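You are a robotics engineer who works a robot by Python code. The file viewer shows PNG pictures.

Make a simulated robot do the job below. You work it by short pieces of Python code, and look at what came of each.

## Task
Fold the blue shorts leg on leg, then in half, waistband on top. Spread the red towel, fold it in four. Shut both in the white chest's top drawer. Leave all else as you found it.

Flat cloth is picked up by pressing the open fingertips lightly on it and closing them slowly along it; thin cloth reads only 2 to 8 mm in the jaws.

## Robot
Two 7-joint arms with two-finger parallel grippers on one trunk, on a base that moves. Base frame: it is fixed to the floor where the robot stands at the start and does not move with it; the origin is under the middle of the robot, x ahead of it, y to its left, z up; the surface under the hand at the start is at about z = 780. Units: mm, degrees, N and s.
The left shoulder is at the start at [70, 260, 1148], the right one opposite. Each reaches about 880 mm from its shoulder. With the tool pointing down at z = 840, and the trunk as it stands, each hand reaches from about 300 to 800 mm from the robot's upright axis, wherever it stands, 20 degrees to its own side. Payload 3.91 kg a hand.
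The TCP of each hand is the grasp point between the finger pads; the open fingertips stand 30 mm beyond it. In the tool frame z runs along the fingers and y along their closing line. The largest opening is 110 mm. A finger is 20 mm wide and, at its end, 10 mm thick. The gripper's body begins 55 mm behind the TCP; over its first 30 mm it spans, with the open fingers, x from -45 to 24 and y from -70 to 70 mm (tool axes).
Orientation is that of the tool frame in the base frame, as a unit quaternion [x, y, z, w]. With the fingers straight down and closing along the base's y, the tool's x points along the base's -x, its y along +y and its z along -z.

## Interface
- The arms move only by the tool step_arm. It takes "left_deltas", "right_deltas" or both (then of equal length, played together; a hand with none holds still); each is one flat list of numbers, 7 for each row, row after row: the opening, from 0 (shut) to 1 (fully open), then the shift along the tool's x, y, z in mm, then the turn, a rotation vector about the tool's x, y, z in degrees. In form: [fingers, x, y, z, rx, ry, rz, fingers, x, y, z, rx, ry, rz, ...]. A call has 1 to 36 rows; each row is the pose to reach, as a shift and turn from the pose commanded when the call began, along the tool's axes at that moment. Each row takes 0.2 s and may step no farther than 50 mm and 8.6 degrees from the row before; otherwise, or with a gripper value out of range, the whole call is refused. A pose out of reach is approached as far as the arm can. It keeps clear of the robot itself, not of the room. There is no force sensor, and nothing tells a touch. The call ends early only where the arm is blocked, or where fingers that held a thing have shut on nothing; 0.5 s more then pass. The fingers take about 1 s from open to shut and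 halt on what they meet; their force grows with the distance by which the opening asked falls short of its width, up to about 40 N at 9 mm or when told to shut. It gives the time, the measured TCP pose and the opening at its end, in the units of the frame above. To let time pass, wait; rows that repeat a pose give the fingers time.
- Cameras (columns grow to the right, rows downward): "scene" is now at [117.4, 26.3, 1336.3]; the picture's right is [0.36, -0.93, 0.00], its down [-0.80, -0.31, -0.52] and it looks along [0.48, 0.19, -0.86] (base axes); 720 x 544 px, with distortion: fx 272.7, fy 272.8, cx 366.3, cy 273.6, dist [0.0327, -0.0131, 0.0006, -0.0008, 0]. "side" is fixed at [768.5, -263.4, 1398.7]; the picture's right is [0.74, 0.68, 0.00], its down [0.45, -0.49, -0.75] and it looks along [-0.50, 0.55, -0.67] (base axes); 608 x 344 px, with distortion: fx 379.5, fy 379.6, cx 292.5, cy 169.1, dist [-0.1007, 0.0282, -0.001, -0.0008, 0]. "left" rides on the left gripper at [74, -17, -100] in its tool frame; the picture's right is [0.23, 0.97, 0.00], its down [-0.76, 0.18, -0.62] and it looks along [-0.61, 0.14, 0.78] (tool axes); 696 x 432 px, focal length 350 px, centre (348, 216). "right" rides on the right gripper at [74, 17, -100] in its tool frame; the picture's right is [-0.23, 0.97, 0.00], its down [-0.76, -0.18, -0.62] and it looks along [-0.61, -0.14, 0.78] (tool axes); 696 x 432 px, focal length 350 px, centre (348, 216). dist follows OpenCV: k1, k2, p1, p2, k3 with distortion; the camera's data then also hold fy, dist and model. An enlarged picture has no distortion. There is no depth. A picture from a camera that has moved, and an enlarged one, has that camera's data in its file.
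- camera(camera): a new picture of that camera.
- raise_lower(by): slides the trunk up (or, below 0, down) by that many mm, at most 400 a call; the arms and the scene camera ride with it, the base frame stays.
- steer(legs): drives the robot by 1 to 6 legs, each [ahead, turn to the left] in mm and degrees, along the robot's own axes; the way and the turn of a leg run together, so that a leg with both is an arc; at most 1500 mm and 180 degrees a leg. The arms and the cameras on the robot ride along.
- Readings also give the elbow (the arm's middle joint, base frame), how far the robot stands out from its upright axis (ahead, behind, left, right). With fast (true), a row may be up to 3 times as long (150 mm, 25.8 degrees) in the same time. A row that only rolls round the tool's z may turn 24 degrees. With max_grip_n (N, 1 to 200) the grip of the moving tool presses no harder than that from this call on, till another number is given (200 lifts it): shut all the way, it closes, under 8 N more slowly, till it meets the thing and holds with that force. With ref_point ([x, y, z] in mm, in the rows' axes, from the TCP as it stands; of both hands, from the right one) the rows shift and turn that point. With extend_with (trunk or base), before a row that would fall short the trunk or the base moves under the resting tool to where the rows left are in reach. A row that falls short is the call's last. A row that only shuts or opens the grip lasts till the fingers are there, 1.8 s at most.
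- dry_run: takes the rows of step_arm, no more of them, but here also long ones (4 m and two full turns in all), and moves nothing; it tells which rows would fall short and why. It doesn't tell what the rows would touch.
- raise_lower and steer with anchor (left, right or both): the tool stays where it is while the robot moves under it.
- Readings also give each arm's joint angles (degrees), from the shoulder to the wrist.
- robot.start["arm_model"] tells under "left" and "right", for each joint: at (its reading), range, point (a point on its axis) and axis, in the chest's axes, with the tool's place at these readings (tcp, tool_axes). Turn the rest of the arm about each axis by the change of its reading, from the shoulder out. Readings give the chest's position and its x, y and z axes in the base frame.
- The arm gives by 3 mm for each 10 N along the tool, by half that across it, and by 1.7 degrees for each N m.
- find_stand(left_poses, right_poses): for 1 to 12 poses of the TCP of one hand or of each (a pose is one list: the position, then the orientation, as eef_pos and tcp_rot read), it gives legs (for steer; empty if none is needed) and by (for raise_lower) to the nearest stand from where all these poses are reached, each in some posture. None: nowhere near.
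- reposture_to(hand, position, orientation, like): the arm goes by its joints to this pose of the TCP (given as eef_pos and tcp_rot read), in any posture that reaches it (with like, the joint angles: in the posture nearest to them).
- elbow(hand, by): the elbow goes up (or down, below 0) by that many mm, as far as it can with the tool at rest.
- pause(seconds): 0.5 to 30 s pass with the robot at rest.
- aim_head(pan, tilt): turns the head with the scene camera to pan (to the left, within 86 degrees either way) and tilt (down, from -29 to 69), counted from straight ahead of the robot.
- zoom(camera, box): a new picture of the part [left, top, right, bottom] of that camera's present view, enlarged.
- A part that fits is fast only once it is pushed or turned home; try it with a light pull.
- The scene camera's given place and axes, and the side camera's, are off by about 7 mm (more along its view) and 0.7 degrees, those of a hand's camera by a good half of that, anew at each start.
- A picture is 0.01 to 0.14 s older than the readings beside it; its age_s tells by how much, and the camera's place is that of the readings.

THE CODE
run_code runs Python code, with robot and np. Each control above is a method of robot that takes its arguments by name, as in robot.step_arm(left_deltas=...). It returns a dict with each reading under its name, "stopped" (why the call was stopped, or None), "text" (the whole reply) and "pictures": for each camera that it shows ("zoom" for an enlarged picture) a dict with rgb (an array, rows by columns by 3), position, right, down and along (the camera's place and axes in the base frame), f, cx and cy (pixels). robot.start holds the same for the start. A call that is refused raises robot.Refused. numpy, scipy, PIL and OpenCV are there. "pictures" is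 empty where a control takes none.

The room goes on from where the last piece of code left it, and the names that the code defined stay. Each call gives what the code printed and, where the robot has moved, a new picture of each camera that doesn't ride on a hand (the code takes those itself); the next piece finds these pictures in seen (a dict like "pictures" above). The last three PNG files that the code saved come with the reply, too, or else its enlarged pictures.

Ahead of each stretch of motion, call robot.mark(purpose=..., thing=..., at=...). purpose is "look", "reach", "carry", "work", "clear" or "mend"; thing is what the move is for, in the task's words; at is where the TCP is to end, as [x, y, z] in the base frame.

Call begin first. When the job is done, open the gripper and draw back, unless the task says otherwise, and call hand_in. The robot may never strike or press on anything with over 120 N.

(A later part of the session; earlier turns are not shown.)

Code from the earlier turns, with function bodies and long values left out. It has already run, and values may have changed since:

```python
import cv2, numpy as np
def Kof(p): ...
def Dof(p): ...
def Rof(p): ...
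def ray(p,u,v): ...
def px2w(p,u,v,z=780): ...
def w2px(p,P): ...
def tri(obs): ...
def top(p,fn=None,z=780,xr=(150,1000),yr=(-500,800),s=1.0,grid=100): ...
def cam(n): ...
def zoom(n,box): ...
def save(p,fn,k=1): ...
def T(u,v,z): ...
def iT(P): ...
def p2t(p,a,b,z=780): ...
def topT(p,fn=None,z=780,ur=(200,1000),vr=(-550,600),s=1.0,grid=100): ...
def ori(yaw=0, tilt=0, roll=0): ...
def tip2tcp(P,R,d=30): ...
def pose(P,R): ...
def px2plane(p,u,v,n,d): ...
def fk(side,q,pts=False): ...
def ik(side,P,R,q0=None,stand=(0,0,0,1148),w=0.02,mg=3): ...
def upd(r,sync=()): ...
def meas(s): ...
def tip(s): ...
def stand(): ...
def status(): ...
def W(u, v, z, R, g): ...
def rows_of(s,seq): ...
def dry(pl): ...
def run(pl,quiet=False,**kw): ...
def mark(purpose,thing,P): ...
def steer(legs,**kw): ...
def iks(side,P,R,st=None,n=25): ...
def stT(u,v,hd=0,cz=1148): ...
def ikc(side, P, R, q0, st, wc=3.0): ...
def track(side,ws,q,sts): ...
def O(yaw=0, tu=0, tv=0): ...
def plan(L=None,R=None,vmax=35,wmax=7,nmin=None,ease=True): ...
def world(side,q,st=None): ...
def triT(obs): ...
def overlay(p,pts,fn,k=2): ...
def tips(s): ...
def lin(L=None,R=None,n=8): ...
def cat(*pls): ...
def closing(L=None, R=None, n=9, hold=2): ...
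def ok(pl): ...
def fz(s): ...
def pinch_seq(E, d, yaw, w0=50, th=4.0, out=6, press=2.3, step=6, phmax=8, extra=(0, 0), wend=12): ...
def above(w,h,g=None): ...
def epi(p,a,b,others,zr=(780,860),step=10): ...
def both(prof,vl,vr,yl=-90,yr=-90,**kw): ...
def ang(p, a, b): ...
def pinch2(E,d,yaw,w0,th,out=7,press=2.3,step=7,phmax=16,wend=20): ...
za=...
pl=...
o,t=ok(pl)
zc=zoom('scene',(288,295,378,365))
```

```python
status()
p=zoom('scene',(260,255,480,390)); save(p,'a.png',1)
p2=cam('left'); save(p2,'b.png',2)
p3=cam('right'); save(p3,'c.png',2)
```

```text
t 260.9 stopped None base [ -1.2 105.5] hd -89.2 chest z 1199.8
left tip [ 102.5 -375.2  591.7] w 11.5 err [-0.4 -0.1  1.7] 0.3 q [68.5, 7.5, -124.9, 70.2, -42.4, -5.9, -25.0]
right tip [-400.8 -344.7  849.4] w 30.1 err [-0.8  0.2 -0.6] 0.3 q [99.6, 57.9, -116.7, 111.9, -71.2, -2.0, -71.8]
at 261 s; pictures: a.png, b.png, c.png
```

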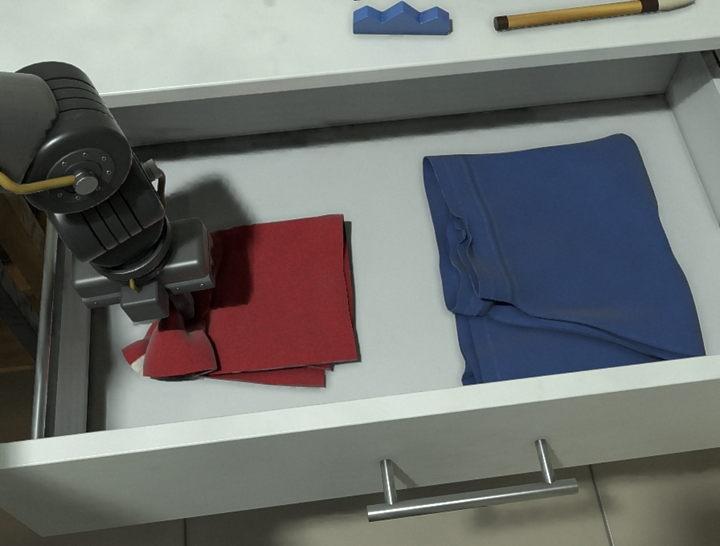

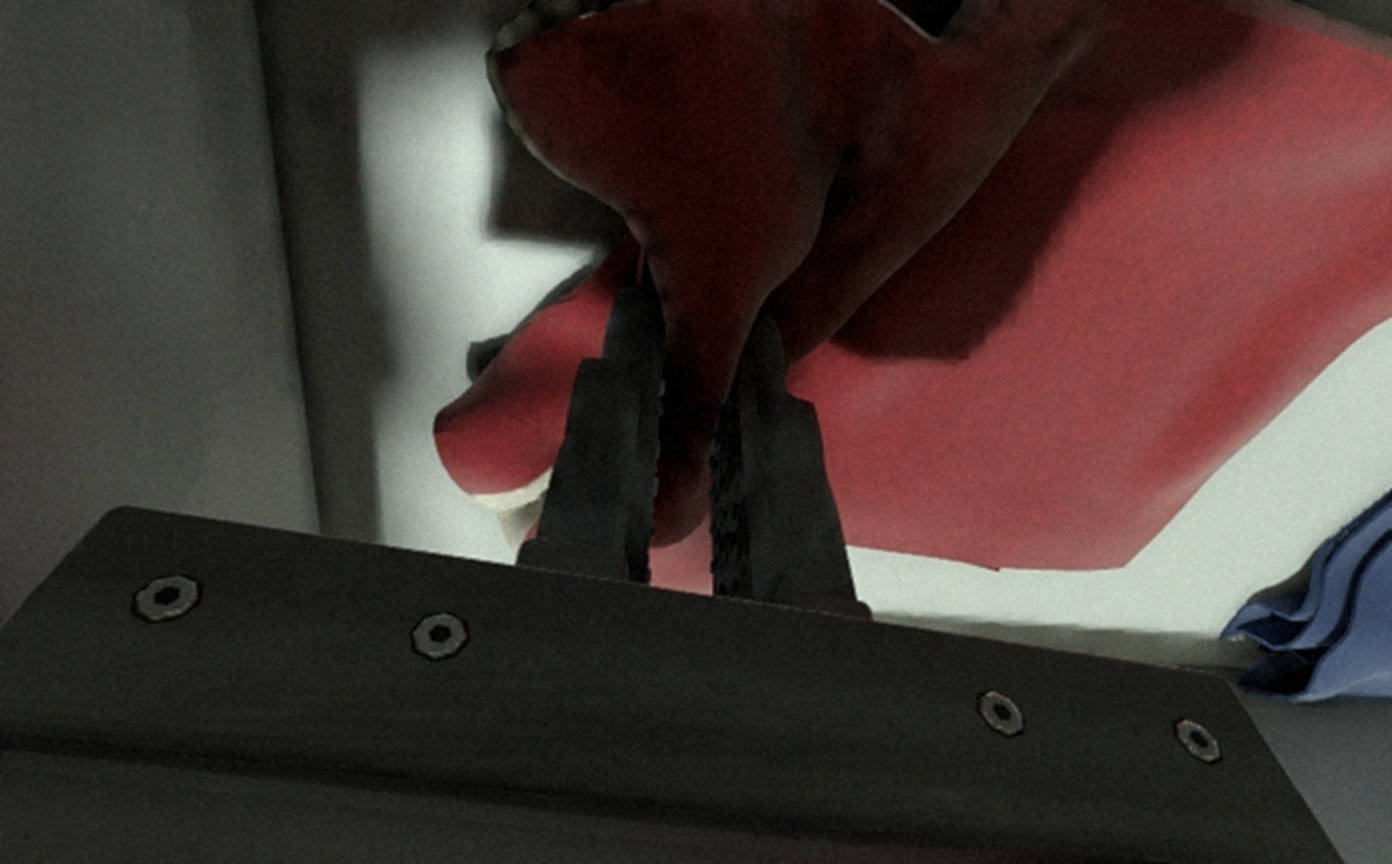

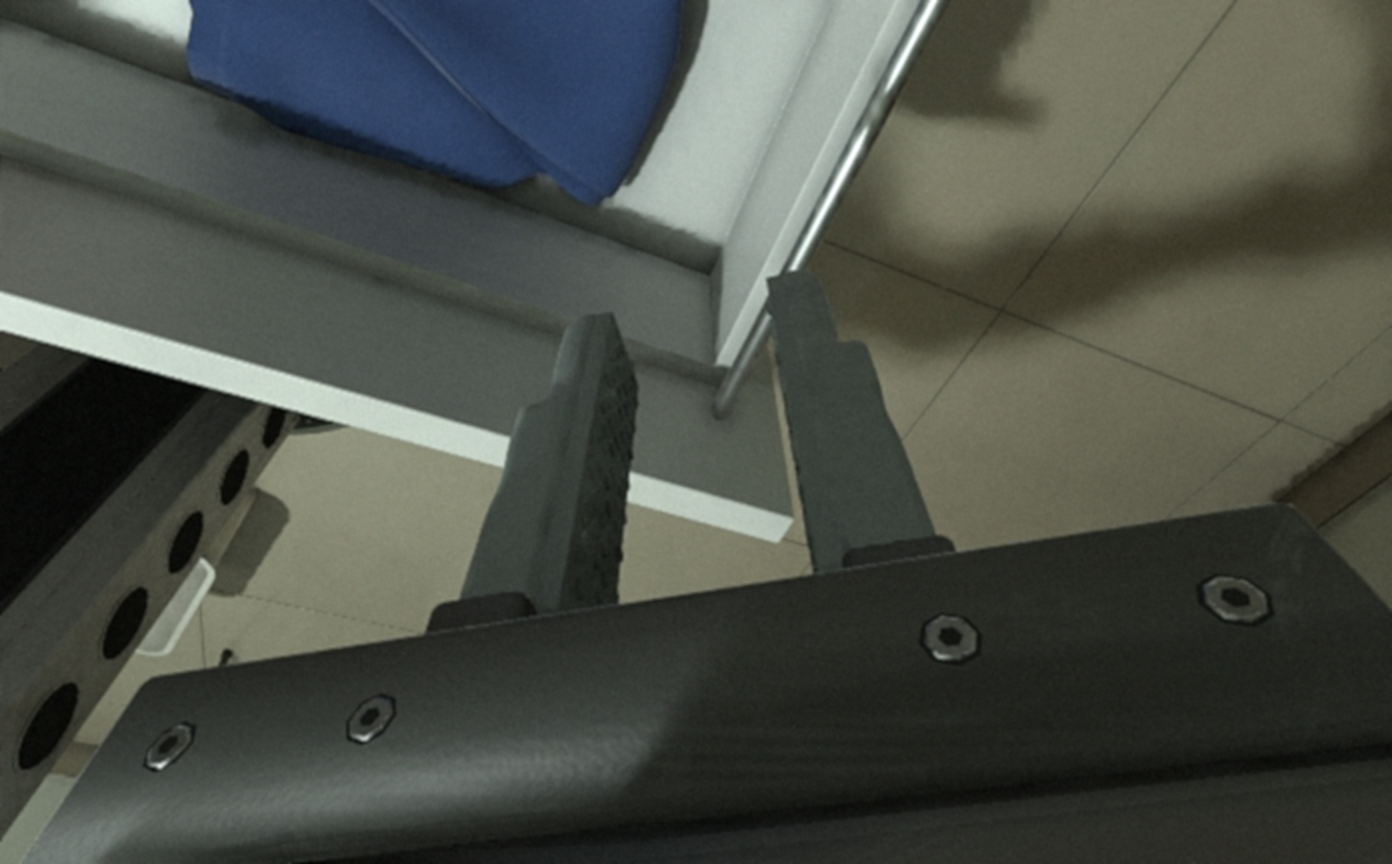

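```python
import os
fs=sorted([f for f in os.listdir('.') if f.endswith('.png')],key=os.path.getmtime)
print(os.getcwd(),fs[-25:])
names=[k for k,v in globals().items() if isinstance(v,dict) and 'rgb' in v]
print(names[-40:])
pls=[k for k,v in globals().items() if isinstance(v,dict) and ('left' in v) and isinstance(v['left'],list)]
print(pls)
for k in pls[-6:]:
    q=globals()[k]['left']
    try:
        print(k,[tuple(np.round(iT(e[0]+e[1].apply([0,0,30]))).astype(int)) for e in q])
    except Exception as e: print(k,e)
```

```text
/workdir/runs/start0 ['l.png', 'r.png', 's.png', 'a.png', 'b.png', 'c.png']
['R1', 'L1', 'S5', 'zs', 'zc', 'S6', 'Sm', 'R2', 'zt2', 'L2', 'R3', 'L3', 'L4', 'L5', 'D', 'R5', 'R6', 'S7', 'z7', 'L6', 'zr', 'S8', 'z8', 'ZC0', 'R7', 'zb', 'R8', 'S9', 'R9', 'L9', 'R10', 'L10', 'S10', 'zs2', 'R11', 'za', 'R12', 'R13', 'p2', 'p3']
['pl', 'found']
pl [(np.int64(-102), np.int64(-368), np.int64(808)), (np.int64(-88), np.int64(-368), np.int64(799)), (np.int64(-71), np.int64(-369), np.int64(789)), (np.int64(-55), np.int64(-369), np.int64(778)), (np.int64(-37), np.int64(-370), np.int64(766)), (np.int64(-19), np.int64(-370), np.int64(753)), (np.int64(-1), np.int64(-371), np.int64(738)), (np.int64(16), np.int64(-371), np.int64(723)), (np.int64(32), np.int64(-372), np.int64(707)), (np.int64(47), np.int64(-373), np.int64(690)), (np.int64(60), np.int64(-373), np.int64(673)), (np.int64(72), np.int64(-373), np.int64(653)), (np.int64(84), np.int64(-374), np.int64(634)), (np.int64(92), np.int64(-374), np.int64(618)), (np.int64(97), np.int64(-374), np.int64(606)), (np.int64(101), np.int64(-375), np.int64(595)), (np.int64(103), np.int64(-375), np.int64(590))]
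found [(np.int64(138), np.int64(-327), np.int64(1028)), (np.int64(140), np.int64(-326), np.int64(1025)), (np.int64(143), np.int64(-324), np.int64(1021)), (np.int64(146), np.int64(-322), np.int64(1016)), (np.int64(149), np.int64(-320), np.int64(1011)), (np.int64(154), np.int64(-318), np.int64(1005)), (np.int64(161), np.int64(-314), np.int64(998)), (np.int64(170), np.int64(-310), np.int64(990)), (np.int64(179), np.int64(-305), np.int64(981)), (np.int64(189), np.int64(-300), np.int64(971)), (np.int64(202), np.int64(-294), np.int64(957)), (np.int64(218), np.int64(-287), np.int64(939)), (np.int64(231), np.int64(-282), np.int64(925)), (np.int64(236), np.int64(-279), np.int64(918)), (np.int64(239), np.int64(-278), np.int64(914)), (np.int64(242), np.int64(-277), np.int64(910)), (np.int64(245), np.int64(-276), np.int64(906)), (np.int64(247), np.int64(-275), np.int64(903)), (np.int64(249), np.int64(-274), np.int64(900)), (np.int64(251), np.int64(-274), np.int64(897)), (np.int64(252), np.int64(-273), np.int64(895)), (np.int64(253), np.int64(-273), np.int64(893)), (np.int64(254), np.int64(-272), np.int64(892)), (np.int64(255), np.int64(-272), np.int64(891)), (np.int64(255), np.int64(-272), np.int64(890)), (np.int64(255), np.int64(-272), np.int64(890))]
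at 261 s; pictures: none, as the robot has not moved
```

```python
p=zoom('scene',(285,310,385,385)); save(p,'a.png',1)
print(p['rgb'].shape)
ps=zoom('side',(0,150,300,344)); save(ps,'b.png',1)
save(za,'c.png',1)
```

```text
(546, 720, 3)
at 261 s; pictures: a.png, b.png, c.png
```

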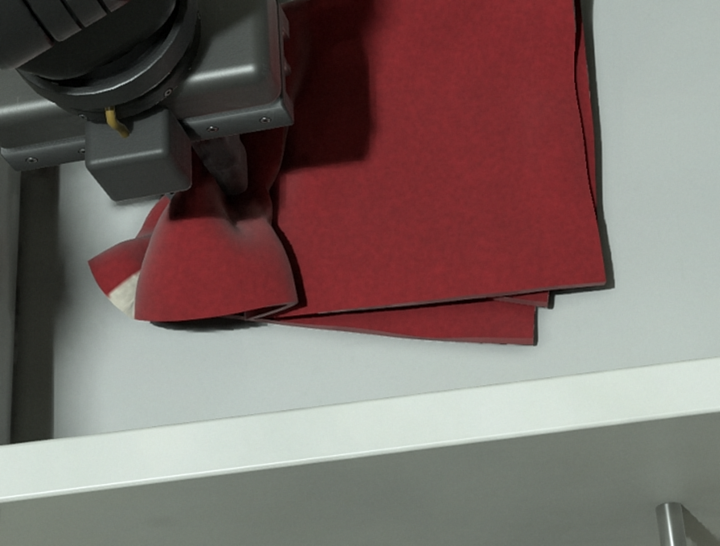

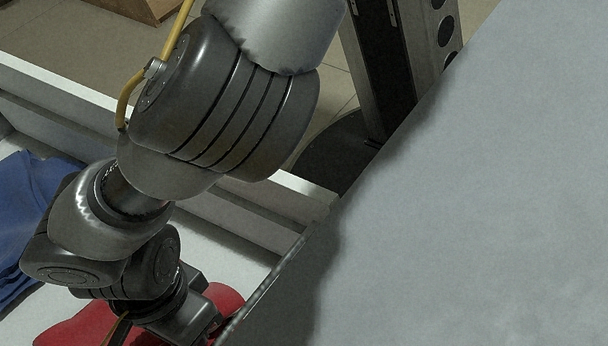

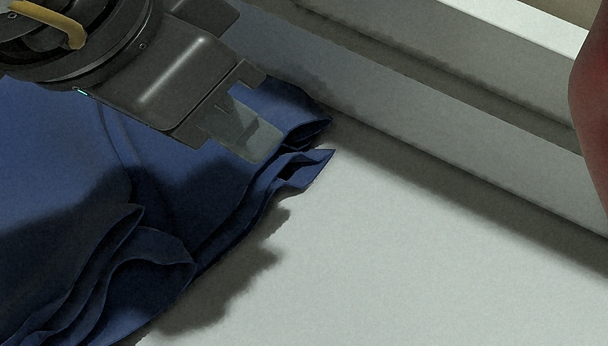

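```python
def onv(p,a,b,v):
    A=iT(np.array(p['position'],float)); B=np.array(p2t(p,a,b,400.)); 
    if len(B)==2: B=np.r_[B,400.]
    t=(v-A[1])/(B[1]-A[1]); return A+t*(B-A)
print('rail',onv(p3,360,206,-216),'wall top',onv(p3,360,186,-216),'panel corner',onv(p3,390,270,-216))
ps=zoom('scene',(260,255,480,390))
for z in (660,680,700): print(z,p2t(ps,38,435,z),p2t(ps,49,225,z))
```

```text
rail [-467.2 -216.   689.3] wall top [-468.4 -216.   651.5] panel corner [-493.3 -216.   769.6]
660 [ 212.4 -248.3  660. ] [ 215.7 -438.4  660. ]
680 [ 206.3 -242.1  680. ] [ 209.6 -427.   680. ]
700 [ 200.3 -235.8  700. ] [ 203.5 -415.5  700. ]
at 261 s; pictures: 420_zoom.png
```

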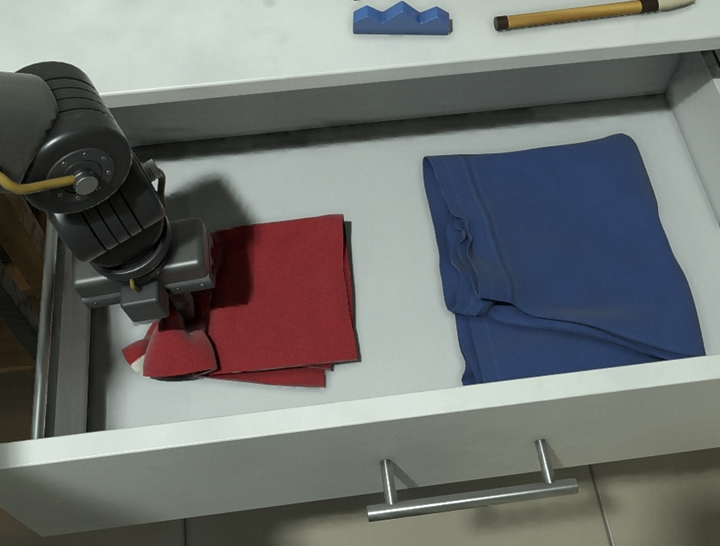

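```python
L=[W(116,-375,590,O(-270,4,0),42),W(126,-375,597,O(-270,14,0),64),W(122,-375,660,O(-270,14,0),64),W(105,-375,735,O(-270,8,0),64)]
pl=plan(L=L,vmax=[8,8,22,28],wmax=3.5)
print(len(pl['left']),ok(pl))
if ok(pl)[0]:
    mark('clear','red towel',L[-1][0]); run(pl)
    save(cam('left'),'b.png',2); save(zoom('scene',(270,290,400,390)),'a.png',1)
```

```text
13 (True, 'every row is in reach')
t 264.1 stopped None base [ -1.2 105.5] hd -89.2 chest z 1200.0
left tip [ 105.  -375.3  735.7] w 63.3 err [-0.  -0.2  0.7] 0.2 q [82.9, 3.7, -116.6, 86.0, -70.7, -6.4, -7.5]
right tip [-400.7 -345.   849.3] w 30.1 err [-0.7 -0.1 -0.7] 0.3 q [99.6, 57.9, -116.7, 111.9, -71.2, -2.0, -71.8]
at 264 s; pictures: scene, side, b.png, a.png
```

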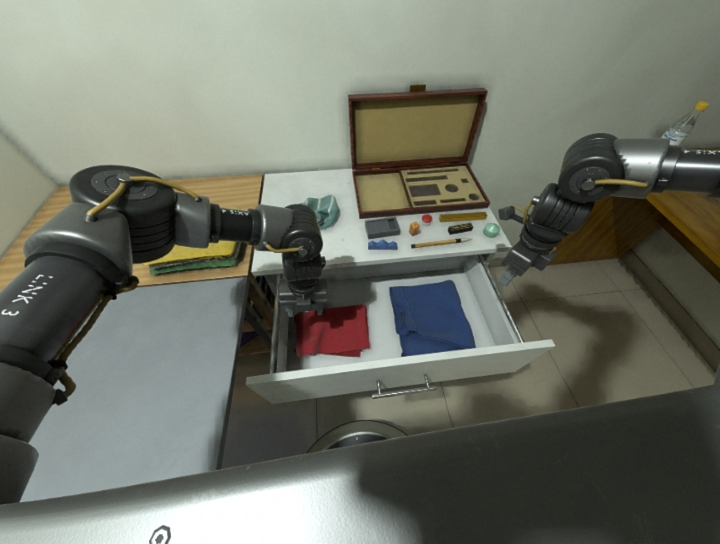

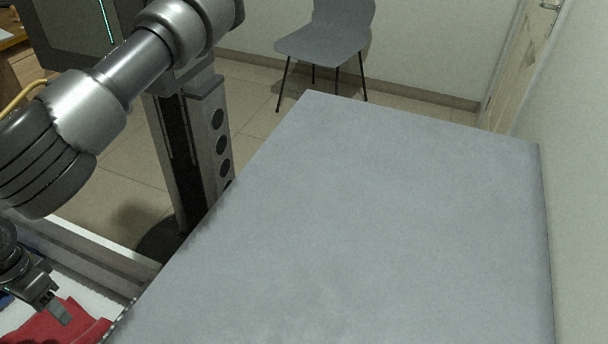

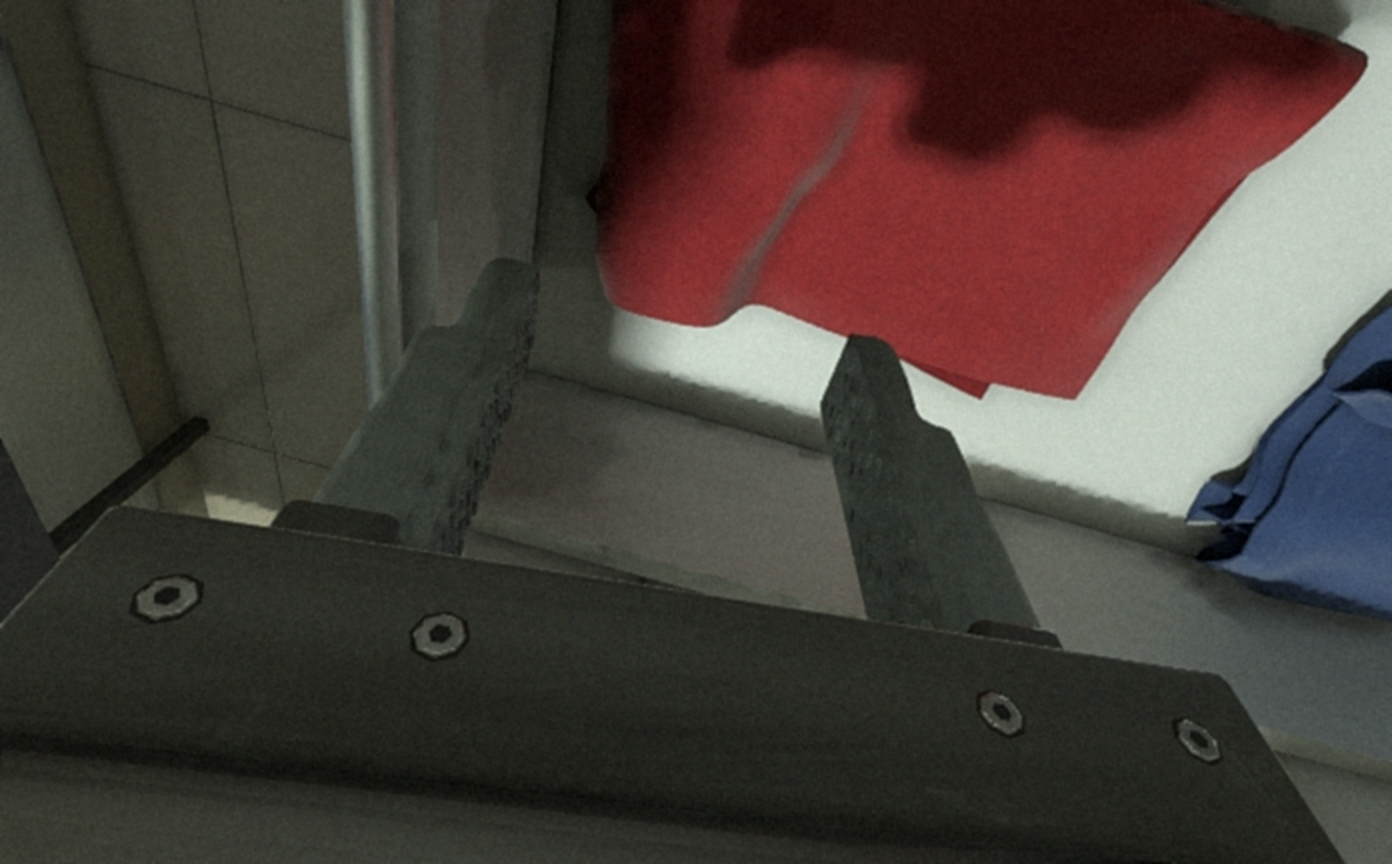

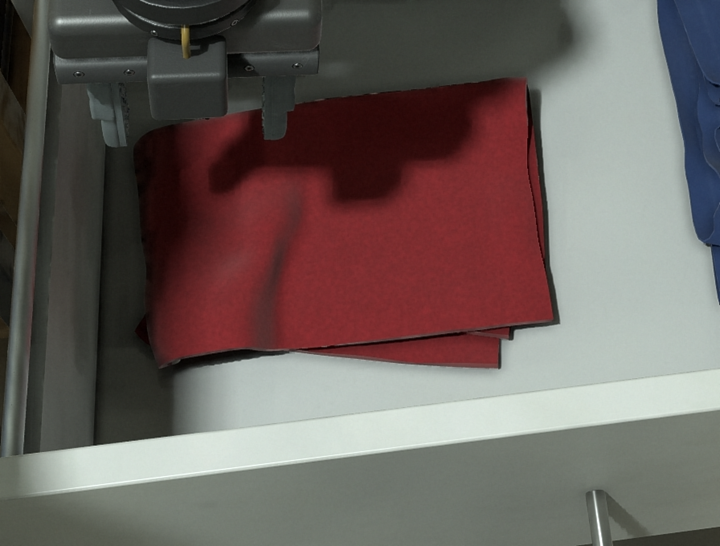

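```python
pz=zoom('scene',(288,325,348,370)); save(pz,'a.png',1)
ps=zoom('scene',(270,290,400,390))
topT(ps,'b.png',z=570,ur=(-120,220),vr=(-520,-230),s=3,grid=50)
pl_=cam('left'); 
pq=zoom('side',(20,270,140,344)); save(pq,'c.png',1)
for n,(a,b) in dict(top_near=(553,320),top_far=(527,79),low_near=(499,367),low2=(511,339),crease_near=(160,366),crease_far=(135,145),tuck=(137,330)).items(): print(n,p2t(ps,a,b,571))
```

```text
top_near [ -56.7 -310.   571. ]
top_far [ -61.2 -463.7  571. ]
low_near [ -23.6 -287.4  571. ]
low2 [ -32.  -302.2  571. ]
crease_near [ 161.8 -311.4  571. ]
crease_far [ 178.7 -448.7  571. ]
tuck [ 174.8 -333.5  571. ]
at 264 s; pictures: a.png, b.png, c.png
```

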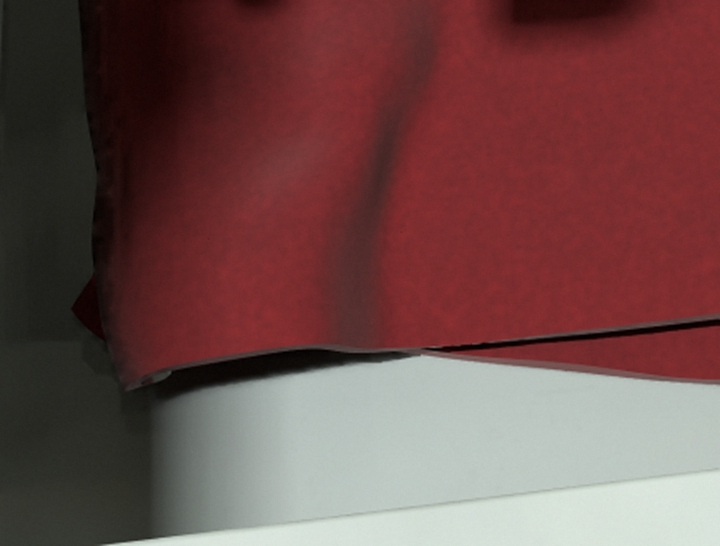

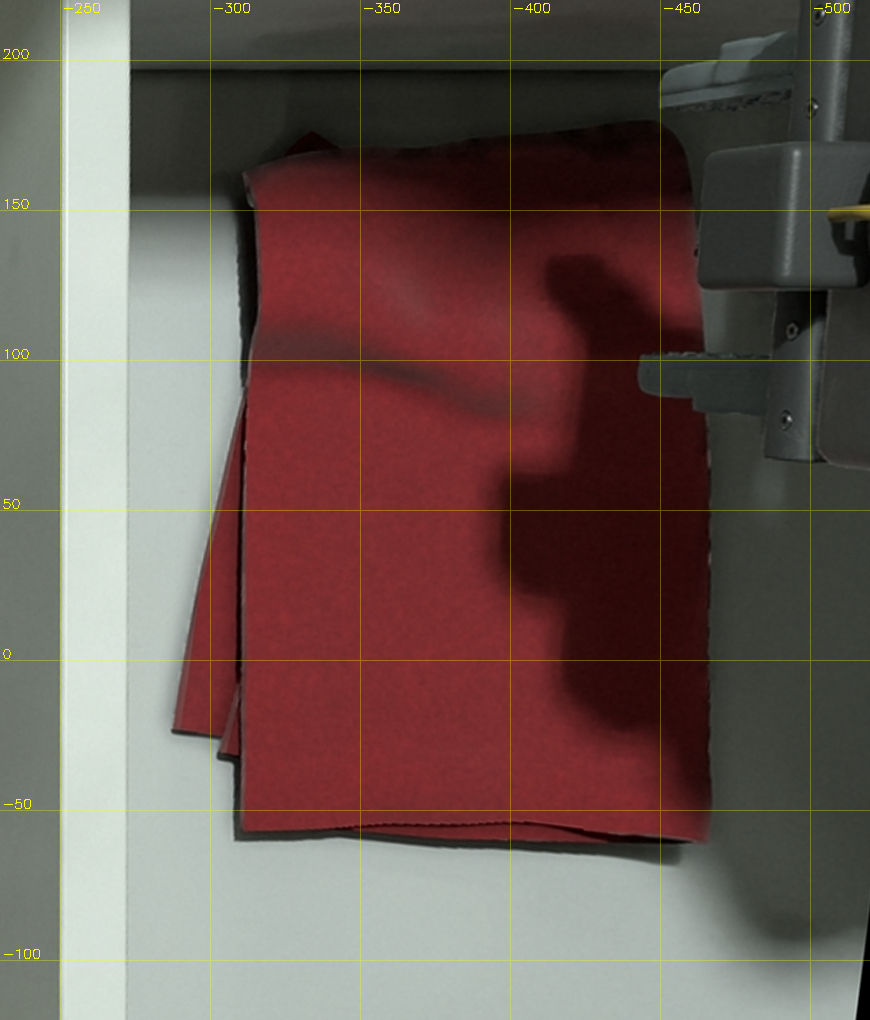

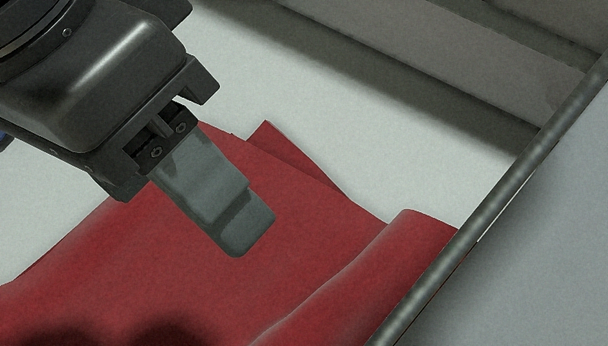

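```python
for n,(a,b,z) in dict(low=(982,398,569),top=(1075,398,571),crease=(612,300,578),humpfoot=(755,303,574),humptop=(715,326,590),far=(1365,60,573),tuck=(587,198,570),wall=(528,370,567)).items(): print(n,p2t(pl_,a/2,b/2,z))
print('hump top',triT([(pl_,712/2,326/2),(pz,320,345),(pq,405,209)]))
print('crease',triT([(pl_,612/2,300/2),(pz,127,388)]))
for yaw,tu,tv in [(-270,28,0),(-290,25,5),(-310,20,10),(-340,10,15),(-360,10,18)]:
    Lw=[W(120,-345,680,O(-270,15,0),30),W(130,-320,620,O(-270,18,0),5),W(132,-318,575,O(-270,18,0),0),W(132,-318,575,O(-270,18,0),0)]
    Rw=[W(-200,-330,790,O((yaw-235)/2,tu/2,tv/2),20),W(-40,-305,640,O(yaw,tu,tv),0),W(-18,-299,570,O(yaw,tu,tv),0),W(-65,-305,570,O(yaw,tu,tv),0)]
    pl=plan(L=Lw,R=Rw)
    print(yaw,tu,tv,len(pl['left']),ok(pl))
print([ (j['range']) for j in robot.start['arm_model']['right']['joints']] if 'joints' in robot.start['arm_model']['right'] else robot.start['arm_model']['right'])
```

```text
low [ -36.  -287.1  569. ]
top [ -74.7 -301.3  571. ]
crease [ 147.7 -290.   578. ]
humpfoot [  83.5 -305.9  574. ]
humptop [  98.5 -297.7  590. ]
far [ -89.6 -452.5  573. ]
tuck [ 167.3 -330.9  570. ]
wall [ 186.8 -230.5  567. ]
hump top (array([ 101.4, -308.7,  611.4]), array([1.3, 9.6, 8.6]))
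crease (array([ 150.2, -300.6,  599. ]), array([5.7, 5.7]))
-270 28 0 17 (True, 'every row is in reach')
-290 25 5 17 (True, 'every row is in reach')
-310 20 10 17 (True, 'every row is in reach')
-340 10 15 22 (True, 'every row is in reach')
-360 10 18 26 (True, 'every row is in reach')
{'at': [143.97, 6.51, -124.09, 126.85, -38.22, 29.36, -152.72], 'range': [[-66.0, 170.0], [-23.0, 147.0], [-147.0, 147.0], [2.0, 144.0], [-84.0, 84.0], [-115.0, 115.0], [-172.0, 172.0]], 'point': [[69.8, -188.0, 0.1], [69.8, -260.3, 0.0], [136.2, -273.2, 91.3], [306.7, -277.7, 296.2], [343.8, -96.7, 152.5], [377.6, -79.1, 85.0], [377.6, -79.1, 30.0]], 'axis': [[0.0, -1.0, -0.0001], [0.8087, 0.0001, -0.5882], [0.5844, -0.1135, 0.8035], [-0.6324, 0.5569, 0.5385], [0.7726, 0.4027, 0.4908], [-0.4619, 0.887, -0.0007], [0.0009, -0.0003, -1.0]], 'slides': [False, False, False, False, False, False, False], 'tcp': [377.7, -79.2, -105.0], 'tool_axes': [[-1.0, -0.0039, -0.0009], [-0.0039, 1.0, -0.0003], [0.0009, -0.0003, -1.0]]}
at 264 s; pictures: scene, side
```

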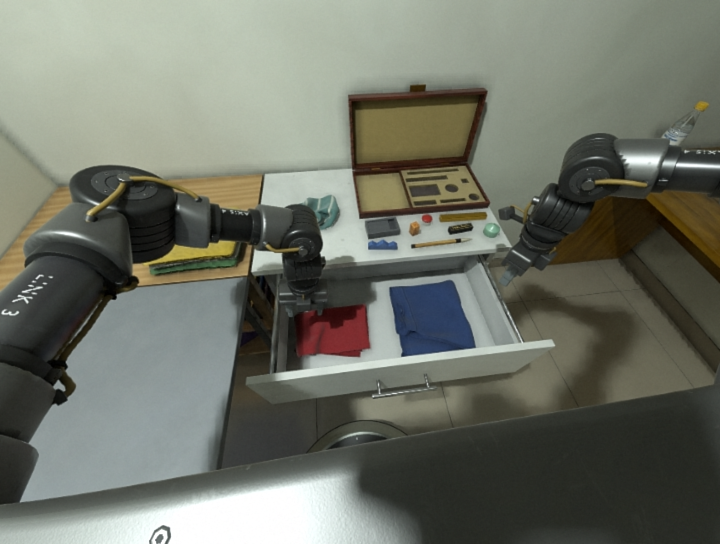

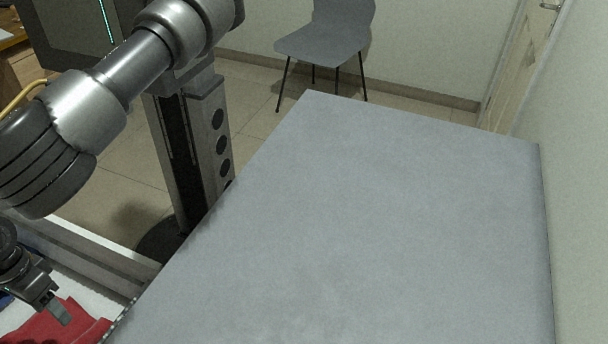

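```python
RL=O(-270,29,2); RR=O(-270,23,3)
Lw=[W(108,-355,705,O(-270,16,1),40),W(120,-328,665,O(-270,25,2),12),W(134,-314,628,RL,0)]
Rw=[W(-250,-335,800,O(-250,8,1),20),W(-85,-308,685,O(-266,20,3),5),W(-30,-295,603,RR,0)]
pl=plan(L=Lw,R=Rw,vmax=[40,40,22])
full=plan(L=Lw+[W(154,-310,576,RL,0)]*2,R=Rw+[W(-16,-293,572,RR,0),W(-66,-297,572,RR,0)])
print(len(pl['left']),ok(pl),ok(full))
if ok(pl)[0] and ok(full)[0]:
    mark('mend','red towel',Rw[-1][0]); r=run(pl)
    print(r['text'][:1200])
    HL=cam('left');HR=cam('right'); save(HL,'a.png',2); save(HR,'b.png',2); save(zoom('scene',(270,290,400,390)),'c.png',1)
```

```text
15 (True, 'every row is in reach') (True, 'every row is in reach')
t 267.6 stopped None base [ -1.2 105.5] hd -89.2 chest z 1199.6
left tip [ 133.9 -314.4  628. ] w 0.0 err [-0.  -0.3  0.1] 0.3 q [67.4, -12.3, -130.4, 63.3, -78.4, -7.3, -5.7]
right tip [ -30.5 -294.4  602.9] w 0.0 err [-0.5  0.7 -0.1] 0.3 q [58.3, 18.4, -110.5, 86.1, -36.5, -14.3, -31.8]
clock: 267.6
left_eef_pos: [216.5, -258.5, 654.3]
left_tcp_rot: [0.79, -0.56, 0.131, -0.212]
left_gripper_width: 0.0
left_joint angles: [67.4, -12.3, -130.4, 63.3, -78.4, -7.3, -5.7]
left_elbow: [250.0, -219.0, 1041.0]
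right_eef_pos: [57.4, -293.3, 630.5]
right_tcp_rot: [0.8, -0.566, 0.095, -0.177]
right_gripper_width: 0.0
right_joint angles: [58.3, 18.4, -110.5, 86.1, -36.5, -14.3, -31.8]
right_elbow: [-235.0, -373.0, 997.0]
left joints allow a turn about the tool's z of: [170.0, -180.0]
right joints allow a turn about the tool's z of: [250.0, -160.0]
trunk travel left (down, up): [-710.0, 230.0]
robot x, y, heading: [-35.8, 99.3, -70.0]
stands out: [530.0, 280.0, 330.0, 430.0]
chest position: [-34.0, 101.9, 1199.6]
chest axes: [[0.3427, -0.9394, -0.0001], [0.9394, 0.3427, 0.0001], [-0.0001, -0.0002, 1.0]]
head pan, tilt: [-8.1, 55.0]
at 268 s; pictures: scene, side, a.png, b.png, c.png
```

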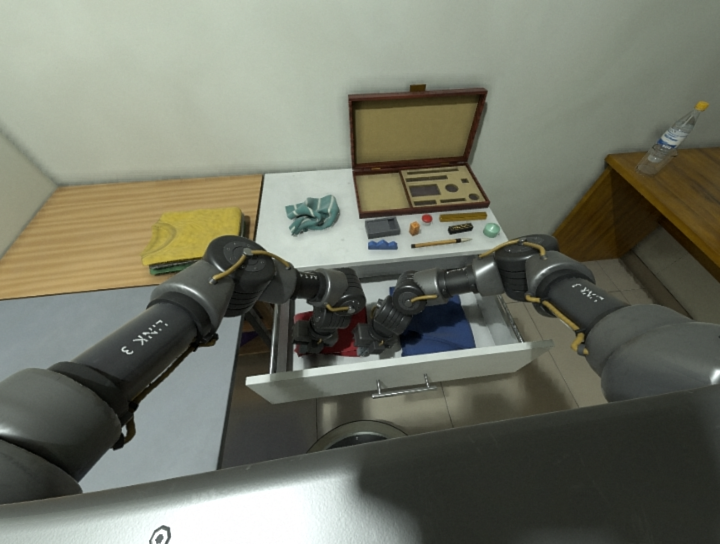

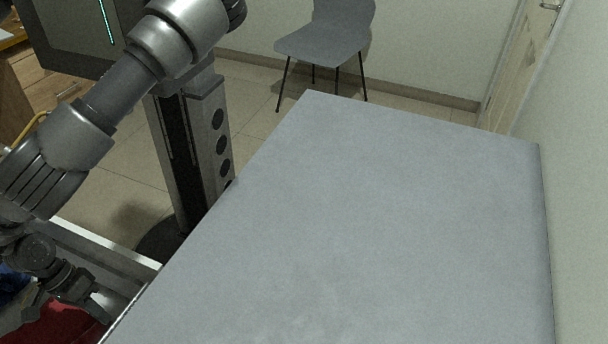

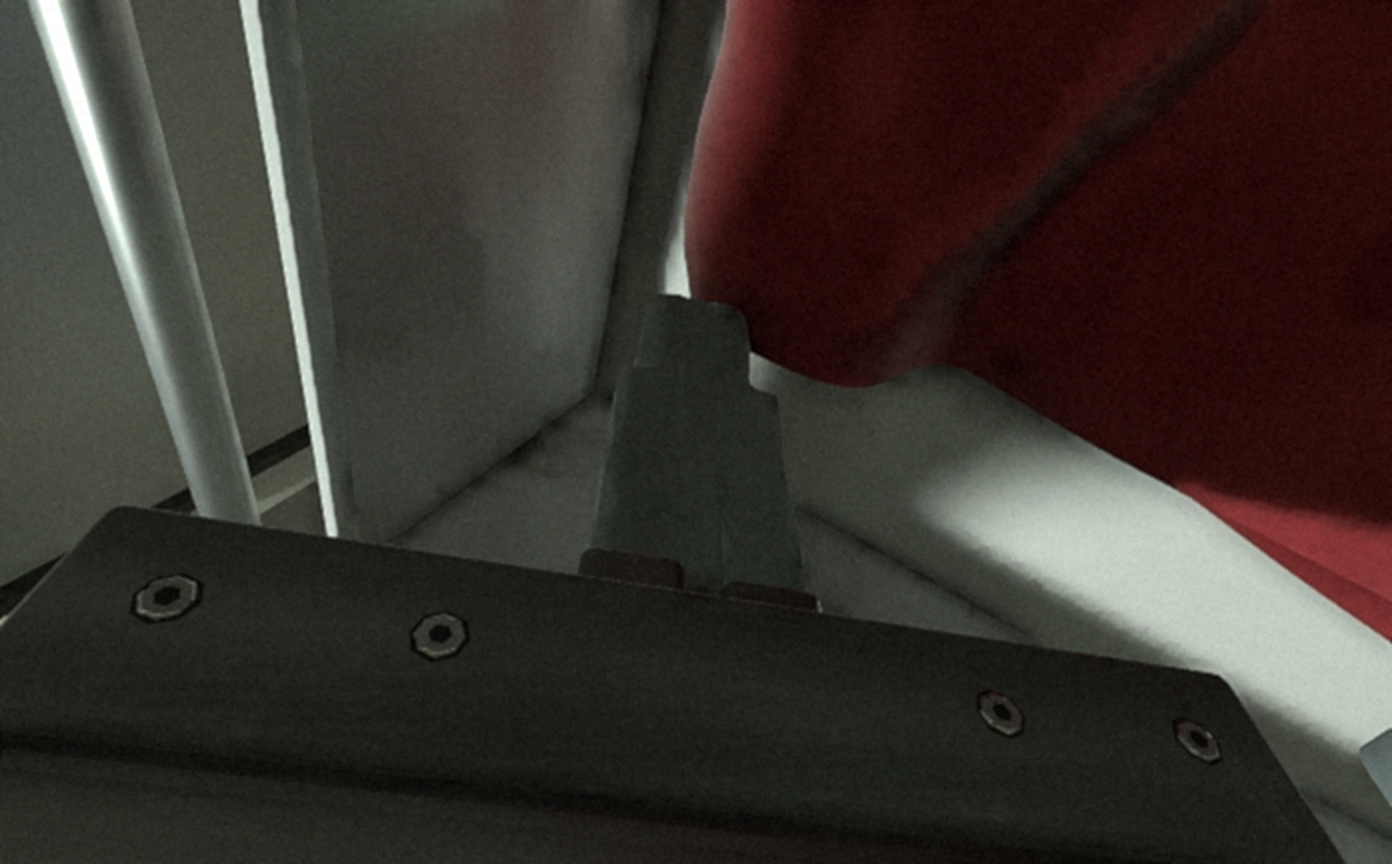

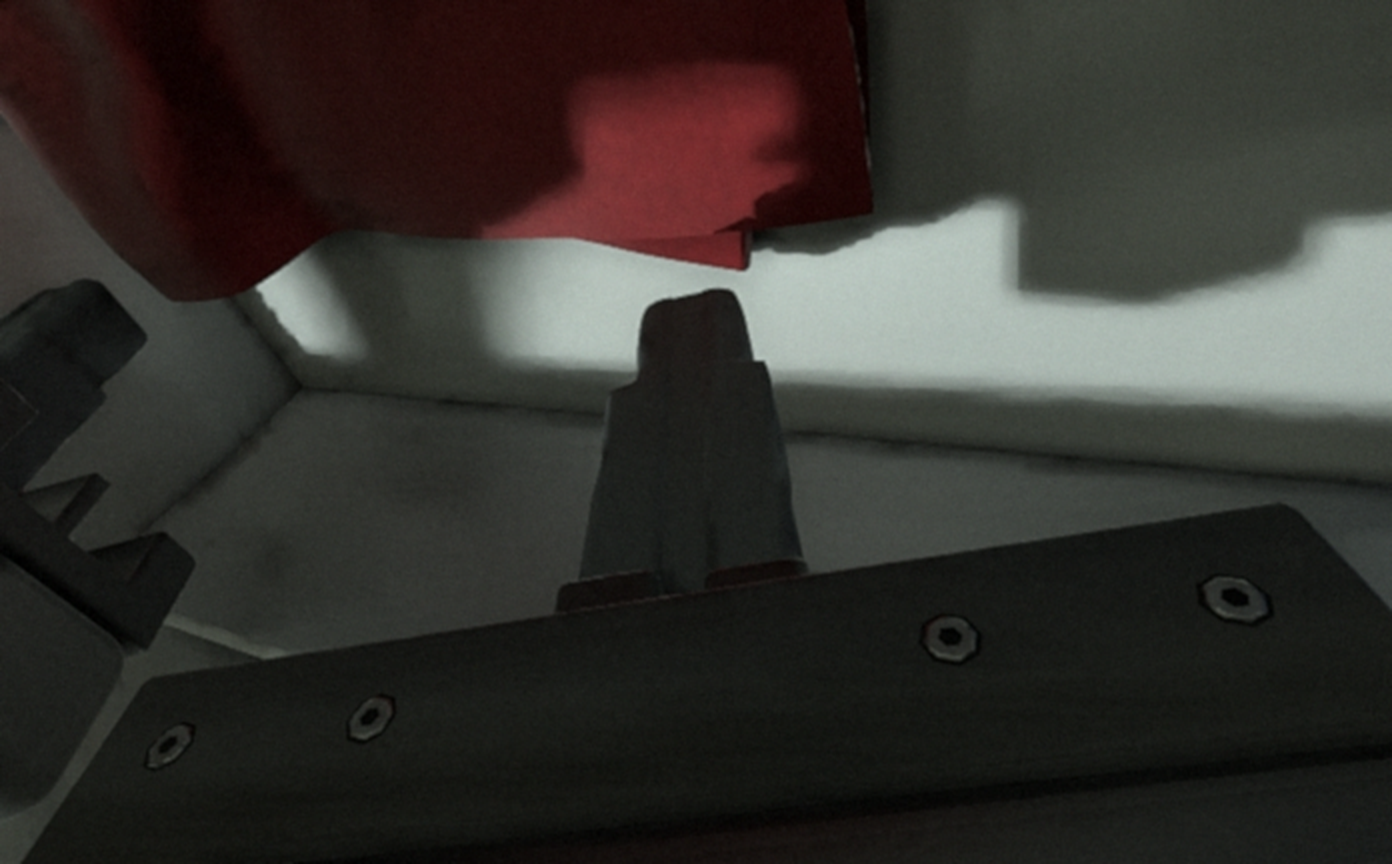

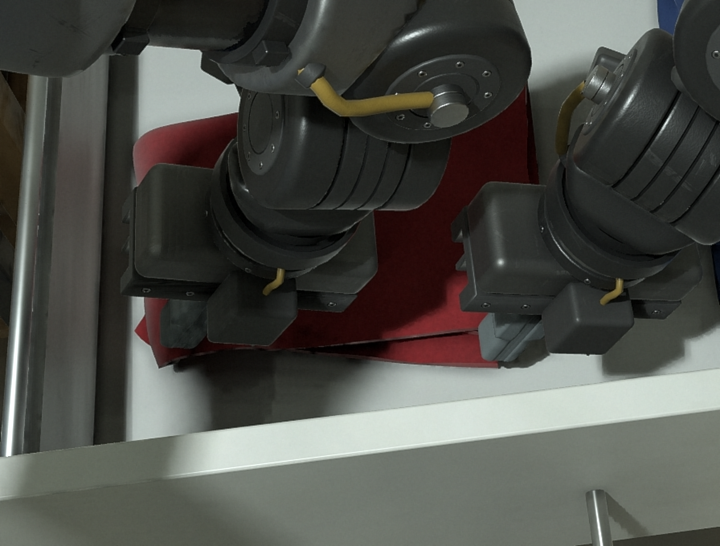

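```python
SC=zoom('scene',(270,290,400,390))
for n,(a,b,z) in dict(low=(745,268,569),l3=(753,236,571),top=(873,211,574),cross=(580,238,570),cross_t=(580,238,576),foot=(335,232,576),topedge=(700,235,576),wall=(298,387,567)).items(): print(n,p2t(HR,a/2,b/2,z))
print('low',triT([(HR,745/2,268/2),(pl_,982/2,398/2),(ps,499,367)]))
print('top',triT([(HR,873/2,211/2),(pl_,1075/2,398/2),(ps,553,320)]))
print('hump',triT([(HR,190/2,300/2),(HL,850/2,386/2)]))
print('wallcorner',triT([(HR,298/2,387/2),(HL,595/2,392/2)]), p2t(HL,595/2,392/2,567))
for z in (585,595,605): print(z,'creaseL',p2t(HL,697/2,310/2,z),p2t(HL,688/2,220/2,z),p2t(HL,750/2,352/2,z),'scene',p2t(SC,160,366,z))
# where the tips appear in the scene picture
print('tips in scene',w2px(SC,np.array([T(133.9,-314.4,628)])),w2px(SC,np.array([T(-30.5,-294.4,602.9)])))
g=lambda p:dict(p,rgb=np.clip(255*(p['rgb']/255.)**0.55,0,255).astype(np.uint8))
save(g(zoom('left',(280,60,520,220))),'a.png',1); save(g(zoom('right',(0,20,480,200))),'b.png',1); save(g(zoom('side',(30,270,150,344))),'c.png',1)
```

```text
low [ -29.7 -288.2  569. ]
l3 [ -34.4 -298.   571. ]
top [ -63.6 -304.4  574. ]
cross [  15.2 -298.5  570. ]
cross_t [  10.5 -301.6  576. ]
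foot [  98.5 -306.5  576. ]
topedge [ -23.4 -301.3  576. ]
wall [ 195.5 -229.8  567. ]
low (array([ -29.4, -288.8,  572.1]), array([1.8, 4.8, 6. ]))
top (array([ -62.6, -307.5,  582.8]), array([3.1, 4.3, 6.8]))
hump (array([  99.5, -314. ,  622.6]), array([1.1, 1.1]))
wallcorner (array([ 187.7, -233.6,  571. ]), array([0.1, 0.1])) [ 189.9 -230.   567. ]
585 creaseL [ 151.4 -292.4  585. ] [ 160.4 -316.1  585. ] [ 132.7 -287.7  585. ] scene [ 158.6 -306.2  585. ]
595 creaseL [ 147.5 -298.5  595. ] [ 155.9 -320.8  595. ] [ 129.8 -294.2  595. ] scene [ 156.6 -302.7  595. ]
605 creaseL [ 143.5 -304.7  605. ] [ 151.4 -325.5  605. ] [ 127.  -300.6  605. ] scene [ 154.5 -299.1  605. ]
tips in scene [[191.5 318. ]] [[509.  332.9]]
at 268 s; pictures: a.png, b.png, c.png
```

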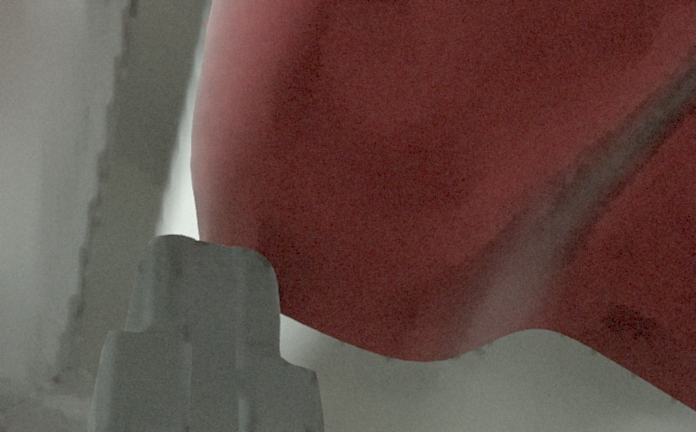

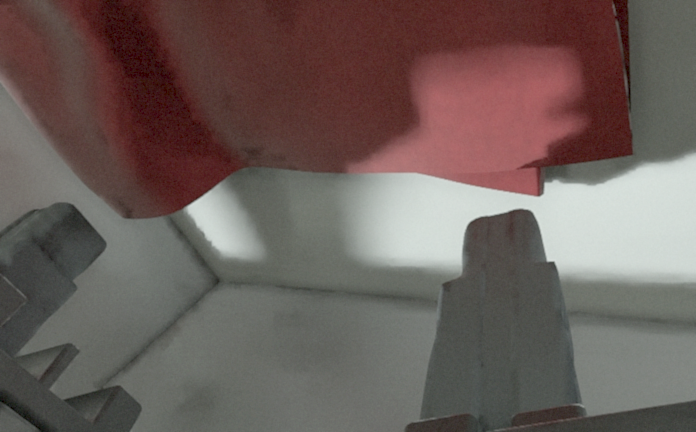

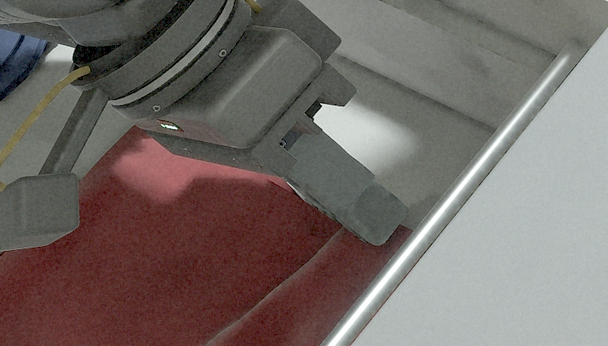

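```python
Lw=[W(146,-309,600,RL,0),W(154,-308,580,RL,0)]
Rw=[W(-14,-292,584,RR,0),W(-11,-292,572.5,RR,0)]
pl=plan(L=Lw,R=Rw,vmax=[12,7])
print(len(pl['left']),ok(pl))
if ok(pl)[0]:
    mark('mend','red towel',Rw[-1][0]); r=run(pl)
    HL=cam('left');HR=cam('right'); save(g(HL),'a.png',2); save(g(HR),'b.png',2); save(g(zoom('scene',(290,325,380,380))),'c.png',1)
```

```text
7 (True, 'every row is in reach')
t 269.4 stopped None base [ -1.2 105.5] hd -89.2 chest z 1199.9
left tip [ 153.3 -307.6  580.2] w 0.0 err [-0.6  0.5  0.3] 0.3 q [60.9, -11.4, -131.5, 54.8, -74.8, -10.8, -11.9]
right tip [ -12.2 -291.6  573.4] w 0.0 err [-1.2  0.4  0.9] 0.3 q [55.1, 14.4, -111.0, 78.8, -34.2, -13.1, -34.4]
at 270 s; pictures: scene, side, a.png, b.png, c.png
```

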